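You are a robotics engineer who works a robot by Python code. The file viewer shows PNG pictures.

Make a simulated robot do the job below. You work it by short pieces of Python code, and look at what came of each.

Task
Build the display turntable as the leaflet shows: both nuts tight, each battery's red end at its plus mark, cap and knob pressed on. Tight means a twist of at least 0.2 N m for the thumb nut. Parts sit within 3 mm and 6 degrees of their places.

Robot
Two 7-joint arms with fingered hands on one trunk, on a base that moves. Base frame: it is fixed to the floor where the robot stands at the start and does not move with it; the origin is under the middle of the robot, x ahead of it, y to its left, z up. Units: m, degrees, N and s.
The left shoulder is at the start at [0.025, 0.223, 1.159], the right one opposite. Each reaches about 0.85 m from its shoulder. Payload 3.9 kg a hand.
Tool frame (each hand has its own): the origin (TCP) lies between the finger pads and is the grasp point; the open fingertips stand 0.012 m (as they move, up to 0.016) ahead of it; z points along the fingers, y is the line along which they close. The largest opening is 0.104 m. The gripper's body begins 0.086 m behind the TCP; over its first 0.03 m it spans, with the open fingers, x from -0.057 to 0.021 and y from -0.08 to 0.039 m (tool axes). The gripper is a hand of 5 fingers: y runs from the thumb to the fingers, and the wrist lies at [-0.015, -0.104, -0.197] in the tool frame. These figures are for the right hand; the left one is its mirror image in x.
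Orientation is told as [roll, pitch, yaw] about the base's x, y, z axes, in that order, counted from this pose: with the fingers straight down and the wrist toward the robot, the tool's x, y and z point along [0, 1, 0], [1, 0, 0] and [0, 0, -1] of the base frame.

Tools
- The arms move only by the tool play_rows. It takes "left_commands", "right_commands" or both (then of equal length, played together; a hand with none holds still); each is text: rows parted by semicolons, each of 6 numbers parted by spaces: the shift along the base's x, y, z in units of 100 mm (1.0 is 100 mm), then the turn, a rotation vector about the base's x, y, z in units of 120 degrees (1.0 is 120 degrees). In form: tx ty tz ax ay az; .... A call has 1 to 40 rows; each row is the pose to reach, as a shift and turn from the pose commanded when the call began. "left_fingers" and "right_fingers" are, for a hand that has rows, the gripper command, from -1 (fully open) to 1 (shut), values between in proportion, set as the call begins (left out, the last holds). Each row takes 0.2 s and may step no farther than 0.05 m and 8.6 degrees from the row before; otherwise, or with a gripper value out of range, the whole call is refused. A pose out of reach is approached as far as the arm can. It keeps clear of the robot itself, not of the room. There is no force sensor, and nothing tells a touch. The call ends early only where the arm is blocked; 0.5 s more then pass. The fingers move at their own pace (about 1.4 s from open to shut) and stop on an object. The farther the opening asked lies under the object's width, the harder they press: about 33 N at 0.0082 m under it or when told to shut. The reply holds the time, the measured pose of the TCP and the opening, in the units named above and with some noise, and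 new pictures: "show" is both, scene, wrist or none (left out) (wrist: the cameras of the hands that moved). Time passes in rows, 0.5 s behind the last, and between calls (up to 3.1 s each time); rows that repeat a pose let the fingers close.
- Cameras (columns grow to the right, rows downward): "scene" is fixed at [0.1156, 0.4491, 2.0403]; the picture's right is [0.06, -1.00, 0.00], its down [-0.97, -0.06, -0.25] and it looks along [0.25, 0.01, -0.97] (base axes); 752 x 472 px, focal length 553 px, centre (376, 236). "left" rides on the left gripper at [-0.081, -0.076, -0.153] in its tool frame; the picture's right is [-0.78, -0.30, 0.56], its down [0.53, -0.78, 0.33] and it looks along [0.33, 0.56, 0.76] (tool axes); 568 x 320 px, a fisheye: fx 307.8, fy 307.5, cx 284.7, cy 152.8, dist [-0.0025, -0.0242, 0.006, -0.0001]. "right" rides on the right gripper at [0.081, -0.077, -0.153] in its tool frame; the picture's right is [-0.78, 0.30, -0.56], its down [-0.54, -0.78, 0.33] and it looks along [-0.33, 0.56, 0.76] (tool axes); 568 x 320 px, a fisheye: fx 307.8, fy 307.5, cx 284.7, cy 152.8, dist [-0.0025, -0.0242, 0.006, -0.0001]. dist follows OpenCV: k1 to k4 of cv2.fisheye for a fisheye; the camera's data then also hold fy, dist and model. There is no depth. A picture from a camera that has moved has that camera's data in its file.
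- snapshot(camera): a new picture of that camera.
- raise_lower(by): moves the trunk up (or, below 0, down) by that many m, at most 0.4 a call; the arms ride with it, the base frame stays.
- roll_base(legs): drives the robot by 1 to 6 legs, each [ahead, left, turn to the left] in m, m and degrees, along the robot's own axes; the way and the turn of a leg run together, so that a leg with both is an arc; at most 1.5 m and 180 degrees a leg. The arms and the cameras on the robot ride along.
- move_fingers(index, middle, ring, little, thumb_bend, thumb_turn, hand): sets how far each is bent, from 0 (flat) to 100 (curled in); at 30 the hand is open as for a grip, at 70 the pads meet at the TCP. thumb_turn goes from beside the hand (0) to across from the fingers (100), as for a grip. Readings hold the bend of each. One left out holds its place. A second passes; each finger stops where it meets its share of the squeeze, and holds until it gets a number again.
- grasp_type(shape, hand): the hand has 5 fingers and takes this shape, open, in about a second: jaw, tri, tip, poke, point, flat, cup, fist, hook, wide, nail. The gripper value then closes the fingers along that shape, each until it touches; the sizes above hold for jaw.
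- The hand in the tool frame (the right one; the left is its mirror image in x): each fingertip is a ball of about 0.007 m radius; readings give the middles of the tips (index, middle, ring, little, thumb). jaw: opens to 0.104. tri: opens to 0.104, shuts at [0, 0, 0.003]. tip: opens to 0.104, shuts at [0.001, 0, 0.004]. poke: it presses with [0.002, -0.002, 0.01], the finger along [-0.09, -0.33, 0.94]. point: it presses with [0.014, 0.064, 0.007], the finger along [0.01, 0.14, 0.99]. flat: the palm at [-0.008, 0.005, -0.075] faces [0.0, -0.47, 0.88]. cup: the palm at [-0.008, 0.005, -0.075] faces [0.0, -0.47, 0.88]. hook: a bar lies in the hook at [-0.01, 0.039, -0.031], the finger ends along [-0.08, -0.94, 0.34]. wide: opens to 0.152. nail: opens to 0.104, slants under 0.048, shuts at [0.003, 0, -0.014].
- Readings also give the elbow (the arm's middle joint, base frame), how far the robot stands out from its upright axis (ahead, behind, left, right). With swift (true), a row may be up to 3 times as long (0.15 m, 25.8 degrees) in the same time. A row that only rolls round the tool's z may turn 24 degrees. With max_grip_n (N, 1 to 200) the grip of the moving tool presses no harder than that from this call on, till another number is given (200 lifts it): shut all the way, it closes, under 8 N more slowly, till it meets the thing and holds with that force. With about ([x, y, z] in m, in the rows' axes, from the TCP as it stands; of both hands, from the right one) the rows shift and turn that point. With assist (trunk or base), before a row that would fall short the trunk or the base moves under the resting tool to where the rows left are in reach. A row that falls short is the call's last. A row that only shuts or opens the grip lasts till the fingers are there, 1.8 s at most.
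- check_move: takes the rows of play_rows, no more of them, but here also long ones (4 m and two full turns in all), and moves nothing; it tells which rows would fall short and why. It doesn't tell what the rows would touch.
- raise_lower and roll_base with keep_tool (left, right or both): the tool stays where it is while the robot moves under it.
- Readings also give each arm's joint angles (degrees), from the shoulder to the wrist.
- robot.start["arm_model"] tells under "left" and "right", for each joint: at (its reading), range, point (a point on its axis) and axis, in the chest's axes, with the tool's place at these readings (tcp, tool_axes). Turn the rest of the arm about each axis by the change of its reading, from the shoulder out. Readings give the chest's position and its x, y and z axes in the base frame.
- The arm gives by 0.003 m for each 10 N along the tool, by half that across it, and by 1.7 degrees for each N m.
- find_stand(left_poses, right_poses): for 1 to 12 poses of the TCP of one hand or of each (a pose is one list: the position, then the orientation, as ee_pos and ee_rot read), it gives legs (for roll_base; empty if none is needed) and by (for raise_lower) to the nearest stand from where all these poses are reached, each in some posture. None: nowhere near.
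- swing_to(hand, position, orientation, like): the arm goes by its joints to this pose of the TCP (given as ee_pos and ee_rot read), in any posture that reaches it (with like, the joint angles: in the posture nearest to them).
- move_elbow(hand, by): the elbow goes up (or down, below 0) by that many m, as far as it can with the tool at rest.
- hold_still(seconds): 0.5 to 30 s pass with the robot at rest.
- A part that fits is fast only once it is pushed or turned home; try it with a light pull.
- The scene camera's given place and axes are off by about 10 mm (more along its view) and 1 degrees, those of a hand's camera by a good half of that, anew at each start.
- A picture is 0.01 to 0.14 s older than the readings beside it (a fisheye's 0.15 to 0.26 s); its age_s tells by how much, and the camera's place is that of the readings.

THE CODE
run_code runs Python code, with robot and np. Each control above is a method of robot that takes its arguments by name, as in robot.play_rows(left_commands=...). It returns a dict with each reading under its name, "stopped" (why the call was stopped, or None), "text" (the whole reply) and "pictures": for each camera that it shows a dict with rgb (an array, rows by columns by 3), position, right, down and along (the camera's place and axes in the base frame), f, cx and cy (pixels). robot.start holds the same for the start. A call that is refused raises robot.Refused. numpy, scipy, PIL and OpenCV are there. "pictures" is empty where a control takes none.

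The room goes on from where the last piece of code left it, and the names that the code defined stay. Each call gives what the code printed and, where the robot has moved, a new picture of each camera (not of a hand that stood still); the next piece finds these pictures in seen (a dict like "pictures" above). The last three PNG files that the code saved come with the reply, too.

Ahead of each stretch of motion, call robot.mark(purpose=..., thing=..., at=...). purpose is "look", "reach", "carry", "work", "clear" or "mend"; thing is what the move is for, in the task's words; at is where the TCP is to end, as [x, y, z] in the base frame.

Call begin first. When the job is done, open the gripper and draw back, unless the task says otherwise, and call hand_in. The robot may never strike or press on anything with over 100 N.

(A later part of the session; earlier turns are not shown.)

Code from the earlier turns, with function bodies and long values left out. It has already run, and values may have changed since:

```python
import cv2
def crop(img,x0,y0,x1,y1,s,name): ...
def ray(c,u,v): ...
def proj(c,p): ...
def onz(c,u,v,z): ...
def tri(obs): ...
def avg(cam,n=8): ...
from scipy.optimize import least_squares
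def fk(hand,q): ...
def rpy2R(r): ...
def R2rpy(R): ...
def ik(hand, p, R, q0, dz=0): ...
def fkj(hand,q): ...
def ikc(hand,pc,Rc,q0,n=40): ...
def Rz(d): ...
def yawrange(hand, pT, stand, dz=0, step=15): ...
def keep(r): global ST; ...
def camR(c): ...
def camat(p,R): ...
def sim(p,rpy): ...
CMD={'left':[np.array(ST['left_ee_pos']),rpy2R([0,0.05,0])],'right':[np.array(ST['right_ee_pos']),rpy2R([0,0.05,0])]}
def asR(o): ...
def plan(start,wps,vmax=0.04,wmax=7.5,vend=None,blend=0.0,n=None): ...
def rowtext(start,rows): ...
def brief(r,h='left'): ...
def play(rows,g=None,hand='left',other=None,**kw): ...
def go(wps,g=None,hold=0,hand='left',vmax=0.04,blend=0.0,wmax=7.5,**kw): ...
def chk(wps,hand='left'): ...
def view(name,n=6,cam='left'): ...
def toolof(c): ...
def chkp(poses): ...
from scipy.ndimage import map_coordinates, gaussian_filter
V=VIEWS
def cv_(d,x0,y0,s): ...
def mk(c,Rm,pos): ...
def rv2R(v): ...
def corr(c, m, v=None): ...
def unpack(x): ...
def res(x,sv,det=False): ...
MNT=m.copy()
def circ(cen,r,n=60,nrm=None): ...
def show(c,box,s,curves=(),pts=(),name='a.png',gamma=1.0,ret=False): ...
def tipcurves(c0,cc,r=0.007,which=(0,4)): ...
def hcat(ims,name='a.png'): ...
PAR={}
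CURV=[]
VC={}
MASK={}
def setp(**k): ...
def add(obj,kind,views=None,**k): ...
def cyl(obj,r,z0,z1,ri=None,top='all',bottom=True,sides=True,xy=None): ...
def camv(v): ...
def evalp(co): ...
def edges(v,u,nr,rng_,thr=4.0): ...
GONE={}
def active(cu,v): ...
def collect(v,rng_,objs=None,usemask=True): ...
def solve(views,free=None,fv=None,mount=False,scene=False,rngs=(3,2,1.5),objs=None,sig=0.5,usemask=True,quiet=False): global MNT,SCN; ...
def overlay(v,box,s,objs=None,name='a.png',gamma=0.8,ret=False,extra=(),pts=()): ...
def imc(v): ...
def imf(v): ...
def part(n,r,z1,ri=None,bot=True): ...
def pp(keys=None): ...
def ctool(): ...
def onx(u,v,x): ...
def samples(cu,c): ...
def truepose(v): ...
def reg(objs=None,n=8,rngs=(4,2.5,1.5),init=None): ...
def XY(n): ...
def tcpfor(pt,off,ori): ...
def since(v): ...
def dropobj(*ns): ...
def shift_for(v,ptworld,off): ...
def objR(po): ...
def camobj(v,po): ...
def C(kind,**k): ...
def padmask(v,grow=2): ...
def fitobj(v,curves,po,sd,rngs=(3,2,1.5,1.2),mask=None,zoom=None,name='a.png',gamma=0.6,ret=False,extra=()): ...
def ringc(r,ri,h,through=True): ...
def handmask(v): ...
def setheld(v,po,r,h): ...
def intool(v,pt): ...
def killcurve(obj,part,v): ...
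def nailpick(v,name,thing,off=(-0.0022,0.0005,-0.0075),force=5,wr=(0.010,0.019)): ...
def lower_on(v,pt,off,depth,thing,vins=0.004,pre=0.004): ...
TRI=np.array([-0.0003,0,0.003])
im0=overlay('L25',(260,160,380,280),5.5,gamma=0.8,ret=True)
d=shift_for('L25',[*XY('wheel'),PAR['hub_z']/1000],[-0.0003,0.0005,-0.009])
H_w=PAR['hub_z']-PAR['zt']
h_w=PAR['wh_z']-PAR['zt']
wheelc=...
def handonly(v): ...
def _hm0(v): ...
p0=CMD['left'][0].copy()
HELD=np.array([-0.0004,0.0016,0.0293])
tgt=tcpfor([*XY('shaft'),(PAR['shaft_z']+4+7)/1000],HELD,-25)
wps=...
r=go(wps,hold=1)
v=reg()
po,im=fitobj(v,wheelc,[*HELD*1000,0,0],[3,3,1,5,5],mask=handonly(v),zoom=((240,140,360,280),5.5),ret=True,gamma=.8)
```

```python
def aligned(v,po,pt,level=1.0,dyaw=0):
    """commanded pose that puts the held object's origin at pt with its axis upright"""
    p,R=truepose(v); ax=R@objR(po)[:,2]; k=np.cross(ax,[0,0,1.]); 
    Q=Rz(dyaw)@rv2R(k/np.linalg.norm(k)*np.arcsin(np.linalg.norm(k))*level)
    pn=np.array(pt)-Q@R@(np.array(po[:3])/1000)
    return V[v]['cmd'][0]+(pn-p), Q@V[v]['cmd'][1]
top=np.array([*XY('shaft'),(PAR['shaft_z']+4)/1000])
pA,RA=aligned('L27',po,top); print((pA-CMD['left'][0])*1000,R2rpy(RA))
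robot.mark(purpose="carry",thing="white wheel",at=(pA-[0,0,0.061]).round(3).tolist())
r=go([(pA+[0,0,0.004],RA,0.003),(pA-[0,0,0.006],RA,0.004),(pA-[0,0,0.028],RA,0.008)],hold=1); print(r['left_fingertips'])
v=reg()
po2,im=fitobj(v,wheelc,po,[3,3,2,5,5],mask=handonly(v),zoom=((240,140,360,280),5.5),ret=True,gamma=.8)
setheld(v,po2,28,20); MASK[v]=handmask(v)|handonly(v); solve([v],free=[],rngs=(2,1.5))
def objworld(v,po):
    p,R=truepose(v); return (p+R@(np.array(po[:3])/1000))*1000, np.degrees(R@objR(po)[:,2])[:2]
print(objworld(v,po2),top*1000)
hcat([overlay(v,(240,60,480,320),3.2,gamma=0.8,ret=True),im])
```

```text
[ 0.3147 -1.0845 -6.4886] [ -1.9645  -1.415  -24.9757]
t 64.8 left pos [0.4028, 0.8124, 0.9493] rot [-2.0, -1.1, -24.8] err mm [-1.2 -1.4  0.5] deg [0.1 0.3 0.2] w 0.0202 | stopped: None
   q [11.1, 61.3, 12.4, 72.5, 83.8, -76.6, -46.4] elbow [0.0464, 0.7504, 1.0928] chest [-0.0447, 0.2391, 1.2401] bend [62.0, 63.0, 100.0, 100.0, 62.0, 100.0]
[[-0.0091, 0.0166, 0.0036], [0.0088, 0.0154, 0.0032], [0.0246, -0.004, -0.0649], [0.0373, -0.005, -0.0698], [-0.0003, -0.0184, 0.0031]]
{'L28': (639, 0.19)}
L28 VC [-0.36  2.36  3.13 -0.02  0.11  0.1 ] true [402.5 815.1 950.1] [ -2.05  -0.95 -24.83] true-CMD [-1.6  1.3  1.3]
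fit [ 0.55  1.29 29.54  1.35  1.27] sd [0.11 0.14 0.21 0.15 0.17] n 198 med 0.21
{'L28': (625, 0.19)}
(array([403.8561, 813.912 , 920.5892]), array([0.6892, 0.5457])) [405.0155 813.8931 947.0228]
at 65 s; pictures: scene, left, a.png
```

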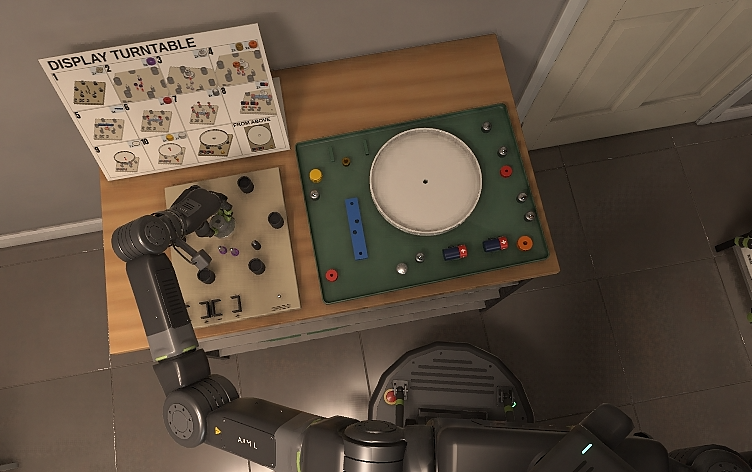

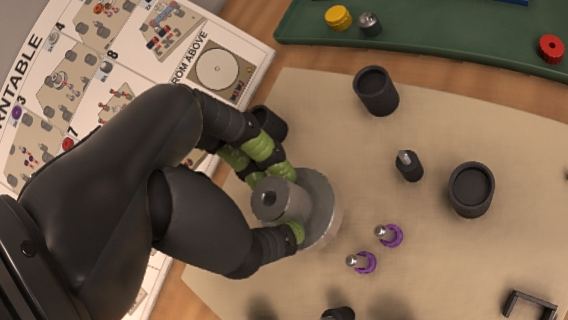

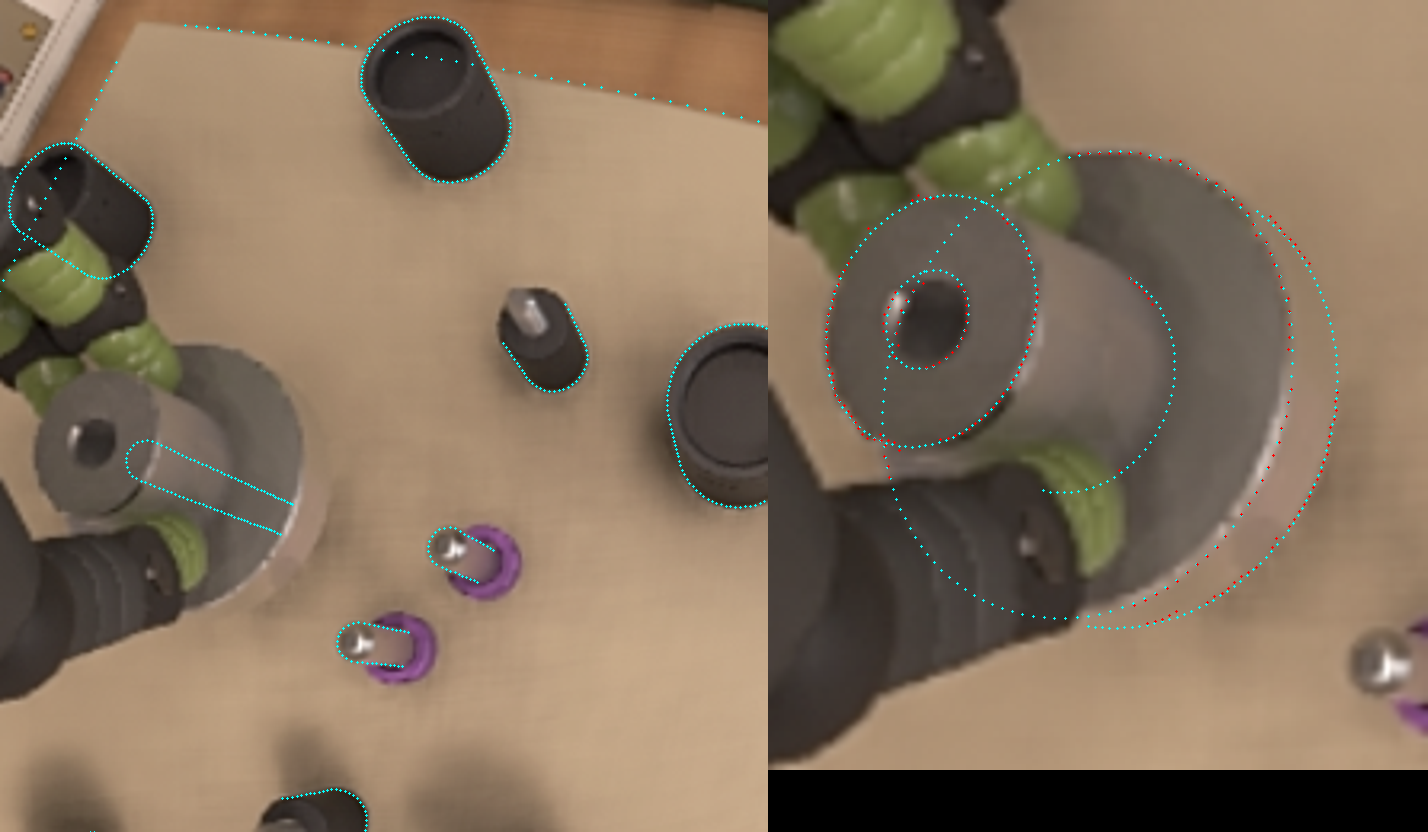

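```python
p0=CMD['left'][0].copy(); R0_=CMD['left'][1]
Rn=rv2R(np.radians([0.25,-0.35,0]))@R0_
r=go([(p0+[0.0005,0,-0.026],Rn,0.01),(p0+[0.0005,0,-0.033],Rn,0.005)]); 
v=reg()
po2,im=fitobj(v,wheelc,po2,[3,3,2,5,5],mask=handonly(v),zoom=((240,140,360,280),5.5),ret=True,gamma=.8)
setheld(v,po2,28,20); MASK[v]=handmask(v)|handonly(v); solve([v],free=[],rngs=(2,1.5))
ow=objworld(v,po2); print(ow,PAR['zb']+6.5)
assert ow[0][2]<PAR['zb']+11
robot.mark(purpose="clear",thing="white wheel",at=(CMD['left'][0]+[0,0,0.05]).round(3).tolist())
r=play([tuple(CMD['left'])],g=0.22)
v=reg()
po3,im2=fitobj(v,wheelc,po2,[3,3,2,5,5],mask=handonly(v),zoom=((240,140,360,280),5.5),ret=True,gamma=.8)
setheld(v,po3,28,20); MASK[v]=handmask(v)|handonly(v); solve([v],free=[],rngs=(2,1.5)); print(objworld(v,po3))
hcat([im,im2])
```

```text
t 66.2 left pos [0.4034, 0.8111, 0.9193] rot [-1.6, -1.7, -24.9] err mm [-1.1 -2.7  3.5] deg [-0.  -0.1  0.1] w 0.0202 | stopped: None
   q [10.0, 58.7, 12.2, 70.4, 82.9, -73.8, -49.7] elbow [0.0423, 0.7437, 1.0784] chest [-0.044, 0.2375, 1.2403] bend [62.0, 63.0, 100.0, 100.0, 62.0, 100.0]
{'L29': (395, 0.52)}
L29 VC [ 0.1   0.91 -0.68  0.2  -0.02  0.  ] true [403.3 812.6 917.6] [ -1.47  -1.5  -24.86] true-CMD [-1.2 -1.2  1.7]
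fit [ 0.17  1.35 29.12  1.54  1.29] sd [0.12 0.12 0.24 0.15 0.21] n 215 med 0.2
{'L29': (409, 0.44)}
(array([404.4961, 811.9595, 889.2094]), array([0.2319, 0.0817])) 886.0328901792471
t 68.0 left pos [0.403, 0.8132, 0.9153] rot [-1.7, -1.6, -24.8] err mm [-1.5 -0.6 -0.5] deg [-0.1  0.1  0.2] w 0.0399 | stopped: None
   q [10.1, 58.6, 12.0, 70.1, 82.9, -73.7, -49.9] elbow [0.0403, 0.7449, 1.0831] chest [-0.0436, 0.2383, 1.2392] bend [54.0, 55.0, 95.0, 96.0, 54.0, 100.0]
{'L30': (681, 0.24)}
L30 VC [ 0.04  1.78 -0.44 -0.    0.05  0.12] true [402.6 814.5 915.3] [ -1.81  -1.42 -24.8 ] true-CMD [-1.9  0.6 -0.5]
fit [ 1.76  2.4  28.57  1.06  2.47] sd [0.16 0.16 0.38 0.2  0.21] n 202 med 0.29
{'L30': (646, 0.24)}
(array([405.8095, 813.9264, 886.7691]), array([-0.6072, -0.4439]))
at 68 s; pictures: scene, left, a.png
```

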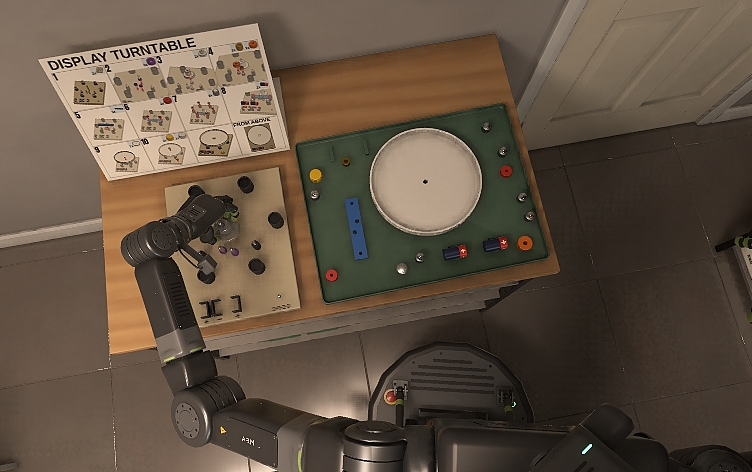

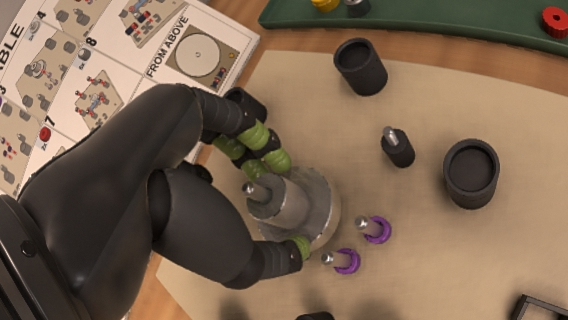

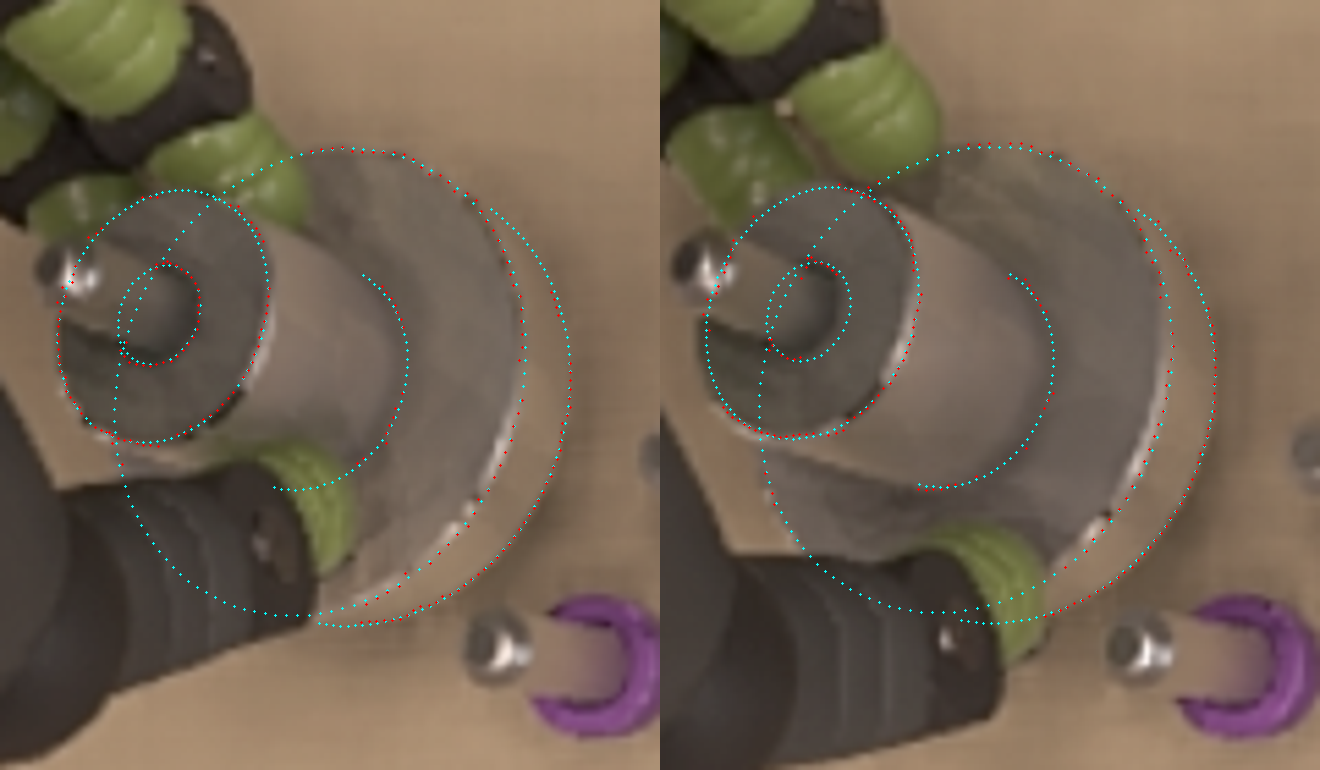

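```python
setp(wb_z=PAR['zb']+6.5+h_w,hb_z=PAR['zb']+6.5+H_w)
for cu in CURV:
    if cu['obj']=='shaft' and cu['kind']=='sides': cu['views']=[x for x in cu['views'] if int(x[1:])<27]
add('shaft','sides',x='shaft_x',y='shaft_y',r='pin_r',z0='hb_z',z1='shaft_z',thr=2.,views=since('L31'))
p0=CMD['left'][0].copy()
robot.mark(purpose="reach",thing="brass pinion",at=[0.47,0.70,0.975])
r=go([(p0+[0,0,0.052],-25,0.025),([0.47,0.71,0.975],0)])
r=keep(robot.grasp_type(shape='tip',hand='left')); print(r['left_fingertips'],r['left_gripper_width'])
v=reg()
TIP=np.array([-0.0005,0,0.0035])
tgt=tcpfor([*XY('brass'),0.892],TIP,25)
robot.mark(purpose="reach",thing="brass pinion",at=tgt.round(3).tolist())
wps=[(tgt+[-0.02,0.025,0.05],25),(tgt+[0,0,0.012],25,0.025),(tgt,25,0.008)]
r=go(wps,g=0.35,hold=1); print(r['left_fingertips'])
v=reg(); print('brass bottom in tool',intool(v,[*XY('brass'),PAR['zt']/1000]))
overlay(v,(200,60,480,320),4.5,gamma=0.8)
```

```text
t 69.9 left pos [0.47, 0.7096, 0.9744] rot [0.2, 0.3, -0.1] err mm [ 0.  -0.4 -0.6] deg [ 0.2  0.3 -0.1] w 0.04 | stopped: None
   q [21.0, 56.1, -2.6, 94.3, 54.6, -74.2, 4.9] elbow [0.0781, 0.7314, 1.0739] chest [-0.0434, 0.2379, 1.2392] bend [54.0, 55.0, 95.0, 96.0, 54.0, 100.0]
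[[-0.0005, 0.0559, 0.0033], [0.0097, -0.0028, -0.0454], [0.0251, -0.008, -0.055], [0.0364, -0.0083, -0.061], [-0.0002, -0.0589, 0.0014]] 0.097
{'L31': (597, 0.14)}
L31 VC [ 0.25  0.44 -1.28  0.01  0.09  0.06] true [469.9 709.6 974.4] [ 0.12  0.38 -0.21] true-CMD [-0.1 -0.4 -0.6]
t 75.7 left pos [0.5871, 0.5703, 0.8964] rot [0.0, -0.3, 25.2] err mm [-0.   1.2  0.9] deg [ 0.1 -0.3  0.2] w 0.0323 | stopped: None
   q [39.9, 28.0, -24.7, 77.9, 14.3, -77.1, 40.2] elbow [0.1982, 0.6111, 1.0243] chest [-0.0433, 0.2372, 1.2411] bend [56.0, 93.0, 95.0, 96.0, 57.0, 100.0]
[[0.0001, 0.0239, 0.0044], [0.0087, -0.0043, -0.0476], [0.0256, -0.0064, -0.0551], [0.0359, -0.0081, -0.0622], [0.0005, -0.0252, 0.0026]]
{'L32': (75, 0.42)}
L32 VC [ 2.43  0.11 -0.15 -0.02 -0.04  0.  ] true [588.1 569.  896.1] [-0.1  -0.12 25.08] true-CMD [ 1.  -0.1  0.6]
brass bottom in tool [ 0.103  -0.9514 33.7661]
at 76 s; pictures: scene, left, a.png
```

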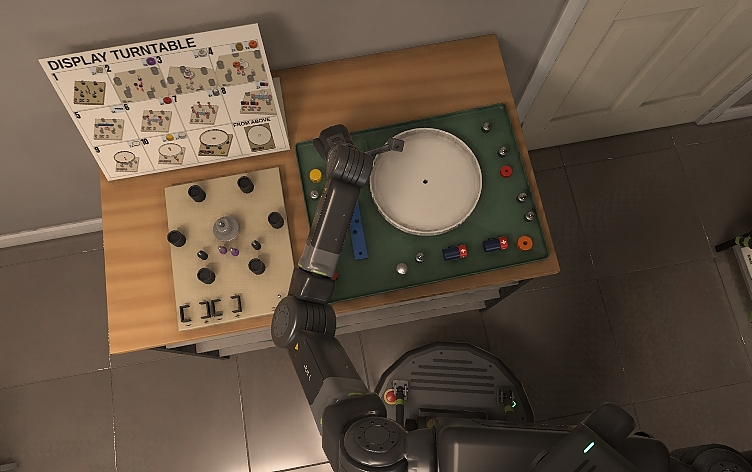

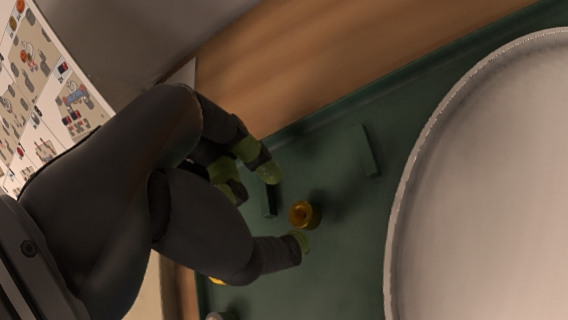

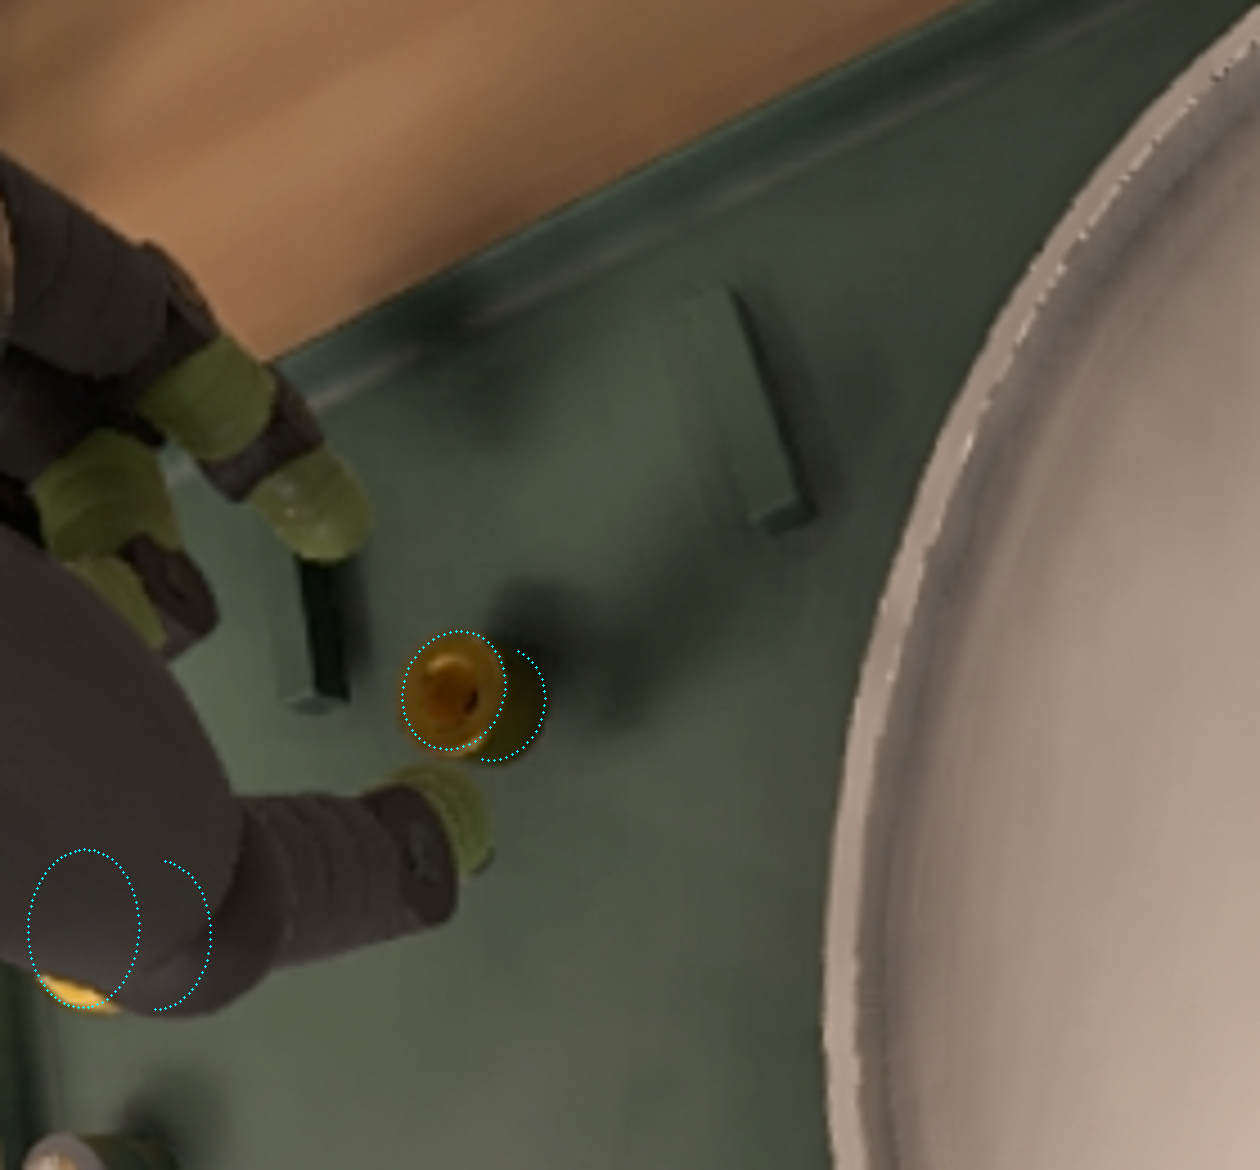

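```python
cs=camv('S2')
pp_=np.array([onz(cs,290+u/5-.5,95+w/5-.5,.890) for u,w in [(398,430),(962,425),(680,163),(480,228),(880,228)]])*1000
s_=least_squares(lambda q:np.hypot(pp_[:,0]-q[0],pp_[:,1]-q[1])-q[2],[550,385,120]); print(s_.x)
setp(platter_x=s_.x[0],platter_y=s_.x[1],pl_r=s_.x[2],pl_z=890,pl_ri=s_.x[2]-4.5,pl_hz=869,pl_hr=4.7,pl_z0=863)
dropobj('platter')
add('platter','circle',x='platter_x',y='platter_y',z='pl_z',r='pl_r',part='far')
add('platter','circle',x='platter_x',y='platter_y',z='pl_hz',r='pl_hr',part='all')
PV=['L0','L1','L5','L6','L8','L19','L25','L32','S2']
hcat([overlay('L5',(380,0,568,140),3.6,ret=True),overlay('L1',(370,0,540,120),4,ret=True)],'a.png')
hcat([overlay('L8',(320,0,568,120),3,ret=True),overlay('L25',(140,0,320,150),3.5,ret=True)],'b.png')
```

```text
[549.8589 385.4796 126.021 ]
at 76 s; pictures: a.png, b.png
```

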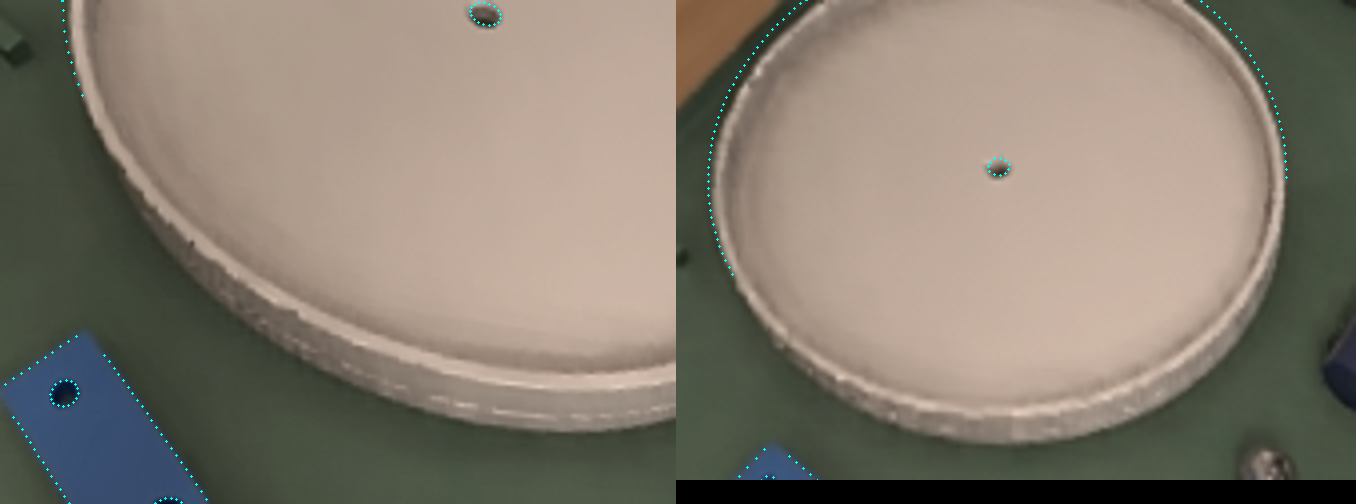

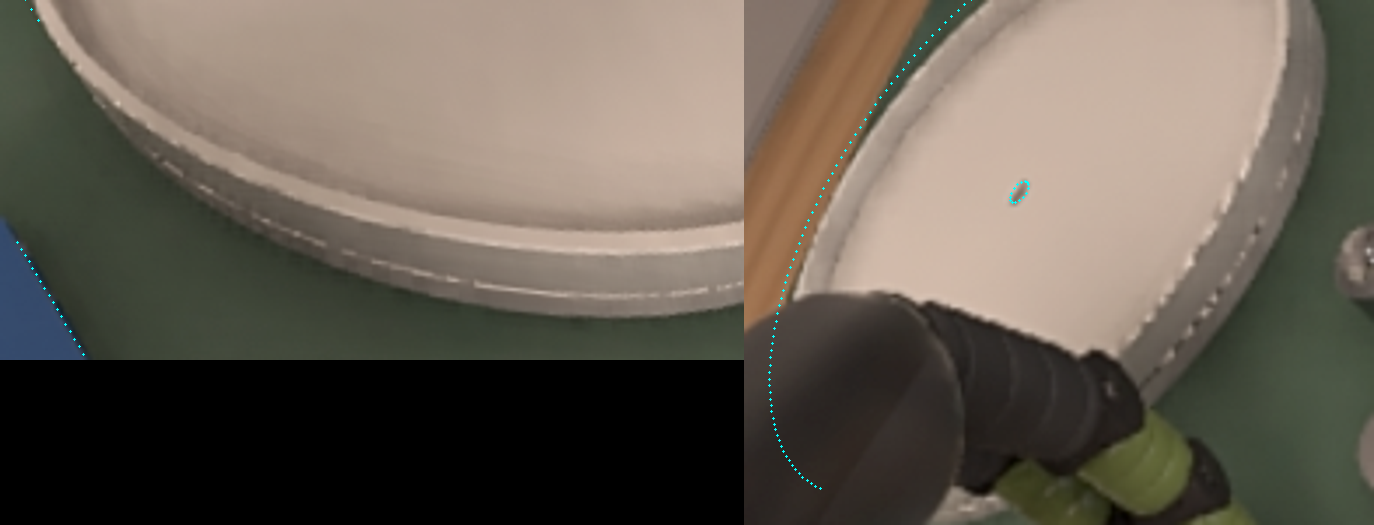

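```python
setp(pl_z=884,pl_r=125,platter_x=550.5,platter_y=385.5,pl_z0=862.5,br_r=9,br_z=PAR['zt']+12)
add('platter','circle',x='platter_x',y='platter_y',z='pl_z0',r='pl_r',part='near')
add('platter','circle',x='platter_x',y='platter_y',z='pl_z',r='pl_r',part='near',w=.4,sr=.5)
add('brass','circle',x='brass_x',y='brass_y',z='br_z',r='br_ri',part='all',sr=.6,views=since('L19')); setp(br_ri=4.8)
for cu in CURV:
    if cu['obj']=='base' : cu['views']=[v for v in V if v not in('L19','L20','L5','L6')]+since('L33')
PV=['L0','L1','L4','L5','L6','L8','L19','L25','L32','S2']
fr=lambda n:n.startswith(('pl','br_','brass'))
solve(PV,free=fr,fv=['L32','L25'],rngs=(4,3,2,1.5)); pp(['pl','br'])
ALL=['L0','L1','L2','L3','L4','L5','L6','L8','L9','L11','L14','L16','L19','L21','L24','L25','L27','L31','L32','S0','S2']
sd=solve(ALL,mount=True,scene=True,rngs=(2,1.5))
print('mount',MNT)
for v in ALL[:-2]: print(v,VC[v].round(2))
pp()
print('brass bottom in tool',intool('L32',[*XY('brass'),PAR['zt']/1000]))
hcat([overlay('L32',(260,20,568,320),2.5,ret=True),overlay('L8',(320,0,568,120),2.5,ret=True)],'a.png')
```

```text
{'L0': (670, 0.17), 'L1': (981, 0.17), 'L4': (1020, 0.14), 'L5': (1227, 0.16), 'L6': (929, 0.14), 'L8': (684, 0.14), 'L19': (798, 0.26), 'L25': (514, 0.25), 'L32': (127, 0.2), 'S2': (635, 0.12)}
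br_r=8.9 br_ri=4.5 br_z=874.5 brass_x=587.0 brass_y=568.5 platter_x=549.8 platter_y=385.6 pl_r=125.6 pl_z=882.9 pl_ri=121.5 pl_hz=867.6 pl_hr=4.3 pl_z0=861.9
{'L0': (673, 0.14), 'L1': (981, 0.16), 'L2': (273, 0.12), 'L3': (998, 0.12), 'L4': (1020, 0.14), 'L5': (1223, 0.15), 'L6': (933, 0.14), 'L8': (683, 0.14), 'L9': (634, 0.14), 'L11': (764, 0.15), 'L14': (695, 0.15), 'L16': (813, 0.11), 'L19': (793, 0.21), 'L21': (850, 0.14), 'L24': (841, 0.12), 'L25': (514, 0.23), 'L27': (648, 0.16), 'L31': (743, 0.12), 'L32': (127, 0.18), 'S0': (338, 0.11), 'S2': (634, 0.1)}
mount [ 3.8553  3.8648  5.7558 -0.162  -0.2631  0.5853]
L0 [ 0.29 -1.1  -0.65 -0.03  0.21 -0.03]
L1 [ 0.9   1.44 -0.82 -0.12  0.04  0.05]
L2 [ 0.27  0.9  -0.73  0.04  0.09  0.02]
L3 [-0.36 -0.62  0.31 -0.03 -0.04 -0.01]
L4 [ 0.11 -0.75 -1.81  0.05  0.04 -0.08]
L5 [-0.49 -1.87  0.93 -0.04 -0.02 -0.02]
L6 [-1.13 -0.26  3.33 -0.   -0.03 -0.07]
L8 [-1.82  0.21  0.31  0.05 -0.03 -0.08]
L9 [-0.15 -0.21 -0.11  0.07  0.02  0.04]
L11 [ 0.42  0.78 -0.48  0.07 -0.1  -0.03]
L14 [-0.85 -0.86  0.31  0.02 -0.05  0.1 ]
L16 [-0.24  1.53 -0.53  0.07 -0.12  0.09]
L19 [ 1.01  0.17  0.99 -0.   -0.09 -0.05]
L21 [-0.08 -0.33  0.55 -0.03 -0.09 -0.  ]
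L24 [0.27 1.21 0.15 0.03 0.   0.03]
L25 [ 0.55 -0.32  0.23  0.11  0.09 -0.07]
L27 [ 0.21  0.4  -0.25  0.01 -0.01  0.1 ]
L31 [-0.1  -0.3  -1.37  0.01  0.07  0.07]
L32 [ 1.25 -0.04 -0.38  0.01  0.03 -0.03]
zt=863.9 zb=881.8 cup_r=14.6 cup_ri=12.5 cup_z=913.3 sp_r=7.9 sp_ri=4.5 sp_z=870.9 post_r=7.8 post_z=906.7 pin_r=3.9 pin_z=913.0 shaft_z=945.0 nut_r=12.6 nut_ri=3.3 nut_z=875.1 knob_r=13.2 knob_z=880.9 bar_z=871.2 hE_r=3.6 hM_r=4.6 or_r=15.8 or_ri=4.4 or_z=875.8 br_r=8.8 br_ri=4.5 br_z=876.0 wh_r=27.7 wh_z=876.4 hub_r=13.3 hub_ri=5.2 hub_z=904.7 baseBL_x=497.2 baseBL_y=968.2 baseBR_x=559.8 baseBR_y=717.4 baseFR_x=250.2 baseFR_y=639.3 brass_x=585.1 brass_y=567.1 cupBL_x=482.0 cupBL_y=887.3 cupBR_x=508.2 cupBR_y=782.1 cupFL_x=300.0 cupFL_y=841.1 cupFR_x=326.4 cupFR_y=736.1 cupL_x=377.8 cupL_y=916.8 cupR_x=430.4 cupR_y=706.6 h1_x=486.2 h1_y=546.8 h2_x=445.5 h2_y=532.6 h3_x=420.1 h3_y=535.4 h4_x=373.2 h4_y=519.5 knob_x=547.0 knob_y=632.5 knobpin_x=268.7 knobpin_y=684.7 leafBR_x=614.6 leafBR_y=700.0 nutL_x=320.6 nutL_y=578.7 nutR_x=580.7 nutR_y=203.3 orange_x=414.8 orange_y=163.0 pinL_x=359.8 pinL_y=816.1 pinR_x=357.3 pinR_y=790.6 platter_x=547.6 platter_y=384.7 shaft_x=404.1 shaft_y=811.7 sp1_x=459.7 sp1_y=608.0 sp2_x=413.0 sp2_y=610.1 sp3_x=380.5 sp3_y=585.2 wheel_x=316.5 wheel_y=492.8 postL_x=345.2 postL_y=856.8 postR_x=373.5 postR_y=743.9 baseFL_x=184.4 baseFL_y=888.9 bc1_x=501.3 bc1_y=535.9 bc2_x=494.7 bc2_y=563.4 bc3_x=358.2 bc3_y=530.4 bc4_x=364.8 bc4_y=503.0 sp4_x=430.0 sp4_y=575.2 O=0.0 #6.3=6.3 #8=8.0 #0=0.0 #4.6=4.6 #12.0517=12.1 #27.8383=27.8 #40.4168=40.4 #13.369=13.4 #5.24926=5.2 wb_z=898.1 hb_z=926.4 pl_r=125.3 pl_z=884.4 pl_ri=121.5 pl_hz=869.2 pl_hr=4.2 pl_z0=863.6
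brass bottom in tool [-0.7027 -2.4221 31.9348]
at 76 s; pictures: a.png
```

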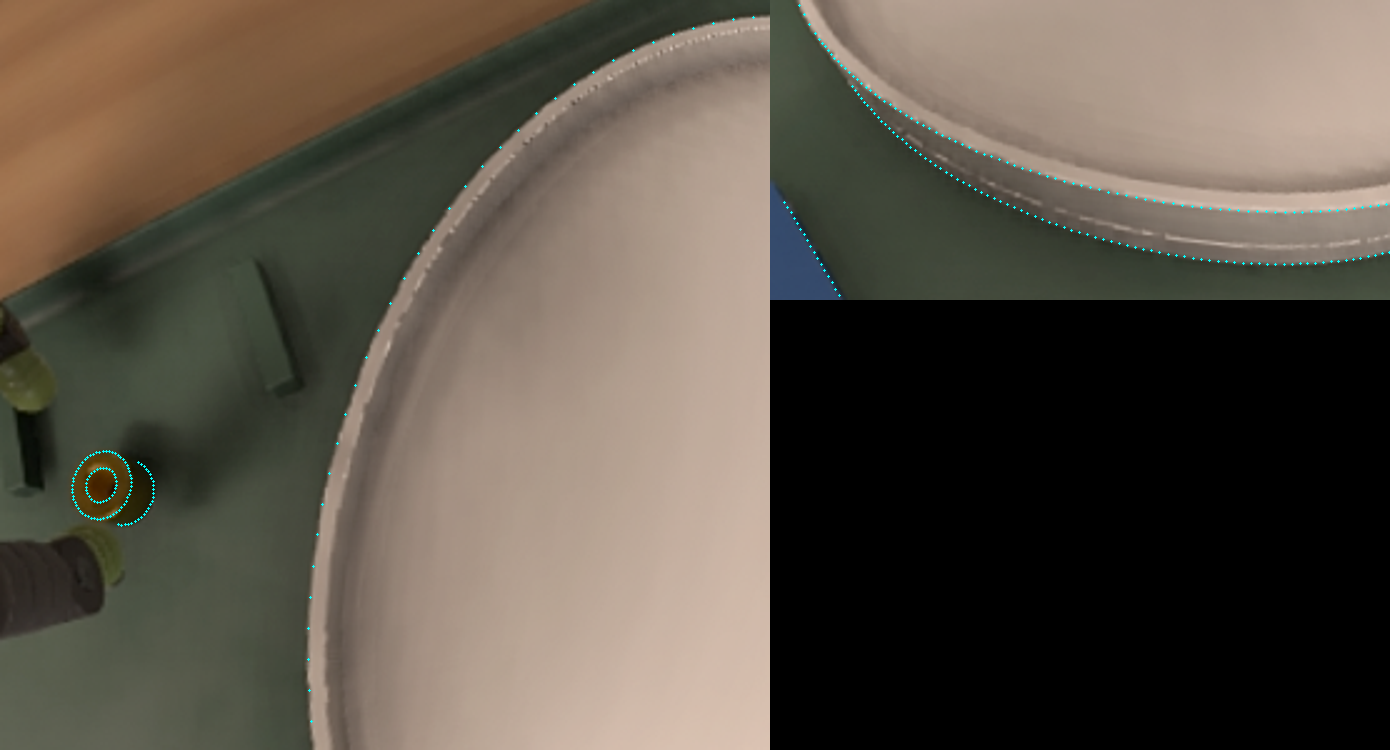

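```python
setp(wb_z=PAR['zb']+6.5+12,hb_z=PAR['zb']+6.5+40.4)
def pick(v,name,thing,off,force,wr,zname='zt'):
    d=shift_for(v,[*XY(name),PAR[zname]/1000],np.array(off)/1000); print('shift',d)
    p0=CMD['left'][0].copy()
    robot.mark(purpose="reach",thing=thing,at=(p0+d).round(3).tolist())
    r=go([(p0+[d[0],d[1],d[2]*0.4],None,0.012),(p0+d,None,0.008)])
    r=play([tuple(CMD['left'])],g=1,max_grip_n=force); print(r['left_fingertips'])
    GONE[name]=len(V); v=reg(); print(name,'in tool',intool(v,[*XY(name),PAR[zname]/1000]))
    assert wr[0]<r['left_gripper_width']<wr[1]
    return v
v1=pick('L32','brass','brass pinion',[0.2,0.5,12.3],8,(0.011,0.021))
brassc=ringc(8.9,4.5,12,False)
po1,im1=fitobj(v1,brassc,[0.2,0.5,12.3,0,0],[3,3,0.5,10,10],mask=handonly(v1),zoom=((255,175,325,245),10),ret=True)
p0=CMD['left'][0].copy()
HELD=po1[:3]/1000
tgt=tcpfor([*XY('pinR'),(PAR['pin_z']+4+7)/1000],HELD,47); print(tgt)
robot.mark(purpose="carry",thing="brass pinion",at=tgt.round(3).tolist())
r=go([(p0+[0,0,0.025],None,0.012),(p0+[-0.04,0.02,0.085],28),(tgt+[-0.004,-0.045,0.035],47),(tgt+[0,0,0.028],47,0.03),(tgt+[0,0,0.010],47,0.02),(tgt,47,0.006)],hold=1); print(r['left_fingertips'])
v=reg()
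po,im=fitobj(v,brassc,po1,[3,3,0.7,20,20],mask=handonly(v),zoom=((255,175,325,245),10),ret=True)
hcat([im1,im],'b.png')
setheld(v,po,9,12); MASK[v]=handmask(v)|handonly(v); solve([v],free=[],rngs=(2,1.5))
print('pin top in tool',intool(v,[*XY('pinR'),(PAR['pin_z']+4)/1000]))
overlay(v,(200,80,420,320),5,gamma=0.7)
```

```text
shift [-0.0022 -0.0021 -0.0196]
t 76.8 left pos [0.584, 0.5659, 0.877] rot [0.0, -0.3, 25.2] err mm [-0.9 -1.1  1.1] deg [ 0.1 -0.3  0.2] w 0.0323 | stopped: None
   q [38.3, 27.3, -25.0, 76.8, 13.2, -74.8, 41.0] elbow [0.1909, 0.6037, 1.0212] chest [-0.0433, 0.2371, 1.2411] bend [56.0, 93.0, 95.0, 96.0, 57.0, 100.0]
t 78.4 left pos [0.5839, 0.5659, 0.877] rot [0.0, -0.3, 25.2] err mm [-1.  -1.1  1.1] deg [ 0.1 -0.3  0.2] w 0.0141 | stopped: None
   q [38.3, 27.3, -25.0, 76.8, 13.2, -74.8, 41.0] elbow [0.1909, 0.6037, 1.0212] chest [-0.0433, 0.2372, 1.2411] bend [67.0, 96.0, 98.0, 99.0, 62.0, 100.0]
[[-0.0009, 0.0088, 0.0034], [0.0086, -0.005, -0.052], [0.0244, -0.0075, -0.0602], [0.0363, -0.0065, -0.0658], [0.0003, -0.0168, 0.0029]]
{'L33': (39, 0.12)}
L33 VC [ 0.77 -0.87 -0.69  0.07  0.01  0.07] true [583.7 565.8 876.7] [-0.03 -0.16 25.18] true-CMD [-1.1 -1.2  0.9]
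brass in tool [ 0.6491  1.7908 12.8413]
fit [ 1.65 -0.62 12.21  0.03  0.69] sd [0.32 0.39 0.48 1.26 0.85] n 70 med 0.22
[0.359  0.7899 0.9362]
t 82.5 left pos [0.3605, 0.7887, 0.9384] rot [0.0, -0.2, 47.0] err mm [ 1.5 -1.2  2.2] deg [ 0.1 -0.1  0. ] w 0.0137 | stopped: None
   q [-6.1, 50.1, 20.6, 109.3, 26.5, -85.7, 45.3] elbow [-0.0064, 0.7163, 1.0352] chest [-0.045, 0.2391, 1.2407] bend [67.0, 100.0, 100.0, 100.0, 63.0, 100.0]
[[-0.0009, 0.0088, 0.0034], [0.0082, -0.0026, -0.0593], [0.0243, -0.0051, -0.0645], [0.0371, -0.0063, -0.0689], [0.0001, -0.0172, 0.0031]]
{'L34': (746, 0.13)}
L34 VC [-1.02  0.93 -0.05 -0.   -0.11 -0.07] true [358.4 789.5 937. ] [-0.12 -0.21 47.1 ] true-CMD [-0.6 -0.5  0.8]
fit [-0.81 -1.19 10.15 -5.96 -7.09] sd [0.49 0.48 0.83 0.94 0.88] n 106 med 0.3
{'L34': (738, 0.13)}
pin top in tool [ 1.5919  0.0374 19.9586]
at 83 s; pictures: scene, left, b.png, a.png
```

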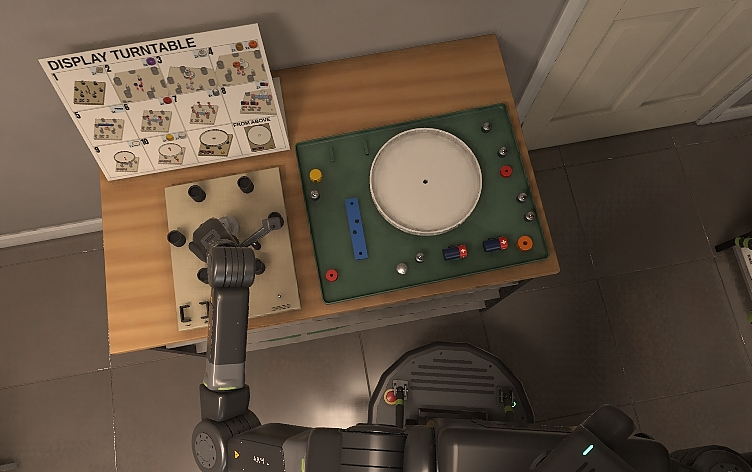

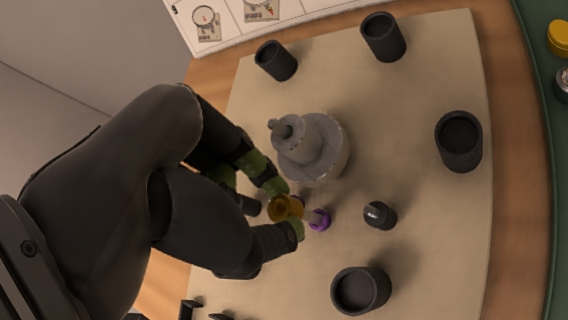

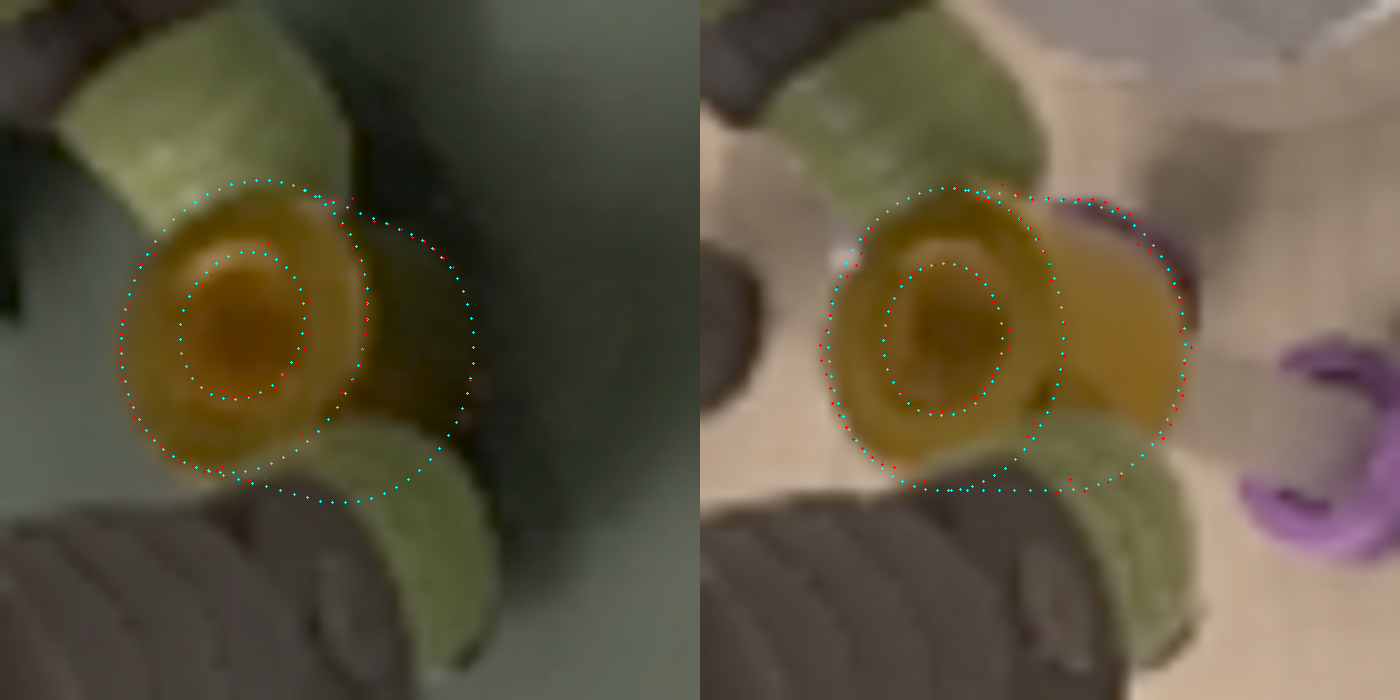

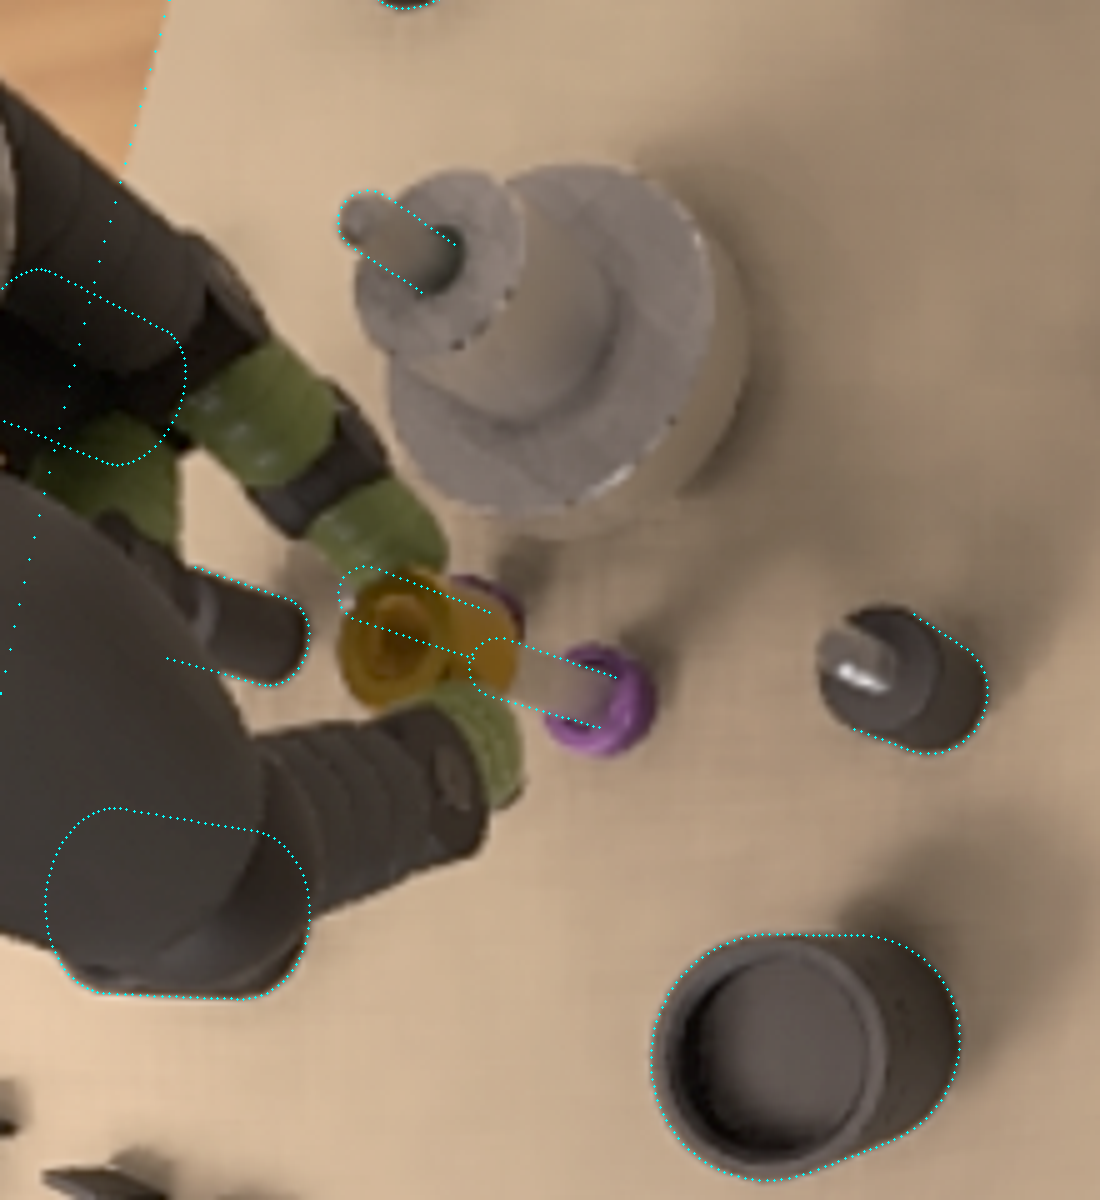

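```python
def colmask(v,fn,grow=1):
    im=gaussian_filter(V[v]['rgb'].astype(float),(.5,.5,0)); m=fn(*im.transpose(2,0,1)).astype(np.uint8)
    return cv2.dilate(m,np.ones((2*grow+1,)*2,np.uint8))
purple=lambda r,g,b:(b>g*1.05)&(r>g*1.1)
po,im=fitobj('L34',brassc,po1,[3,3,0.3,3,3],rngs=(1.5,1.2),mask=handonly('L34')|colmask('L34',purple,2),zoom=((255,175,325,245),10),ret=True)
assert np.abs(po[:3]-po1[:3]).max()<1.3
v=lower_on('L34',[*XY('pinR'),(PAR['pin_z']+4)/1000],(po[:3]+po1[:3])/2,0.016,"brass pinion")
hcat([im,show(V[v],(235,150,335,250),7,gamma=.6,ret=True)])
```

```text
fit [-0.32 -2.66  9.47  1.17  0.37] sd [0.34 0.38 0.63 0.88 0.87] n 94 med 0.2
Traceback (most recent call last):
  File "code49", line 7, in <module>
    assert np.abs(po[:3]-po1[:3]).max()<1.3
           ^^^^^^^^^^^^^^^^^^^^^^^^^^^^^^^^
AssertionError
at 83 s; pictures: none, as the robot has not moved
```

```python
_ls=least_squares
def least_squares(f,x0,loss='linear',f_scale=1.,**k):
    if loss=='cauchy':
        n=len(x0)
        def g(q):
            e=f(q); a=e[:-n]; return np.r_[np.sign(a)*f_scale*np.sqrt(np.log1p((a/f_scale)**2)),e[-n:]]
        return _ls(g,x0,**k)
    return _ls(f,x0,loss=loss,f_scale=f_scale,**k)
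po,im=fitobj('L34',brassc,po1,[3,3,0.15,3,3],rngs=(1.5,1.2),mask=handonly('L34')|colmask('L34',purple,2),zoom=((255,175,325,245),10),ret=True)
assert np.abs(po[:3]-po1[:3]).max()<1.3
v=lower_on('L34',[*XY('pinR'),(PAR['pin_z']+4)/1000],(po[:3]+po1[:3])/2,0.016,"brass pinion")
hcat([im,show(V[v],(235,150,335,250),7,gamma=.6,ret=True)])
```

```text
fit [ 0.99 -1.19 12.11  0.3  -0.34] sd [0.15 0.16 0.15 0.78 0.84] n 95 med 0.35
shift [ 0.0005  0.0009 -0.0078]
t 84.6 left pos [0.3581, 0.7906, 0.9124] rot [-0.1, -0.2, 47.0] err mm [-1.3 -0.2 -0. ] deg [ 0.1 -0.2 -0. ] w 0.0134 | stopped: None
   q [-7.3, 48.2, 19.5, 107.2, 24.5, -82.0, 45.0] elbow [-0.013, 0.71, 1.0289] chest [-0.0452, 0.2391, 1.2407] bend [66.0, 100.0, 100.0, 100.0, 63.0, 100.0]
[[-0.0015, 0.0108, 0.0035], [0.0082, -0.0026, -0.0593], [0.0243, -0.0051, -0.0645], [0.0369, -0.0049, -0.0695], [0.0009, -0.0162, 0.0039]]
{'L35': (702, 0.13)}
L35 VC [ 1.01  0.42  1.58  0.06 -0.14 -0.07] true [359.4 790.1 912.4] [-0.12 -0.15 47.1 ] true-CMD [-0.  -0.8 -0. ]
target in tool [ 1.8783 -0.9977 -4.6165]
at 85 s; pictures: scene, left, a.png
```

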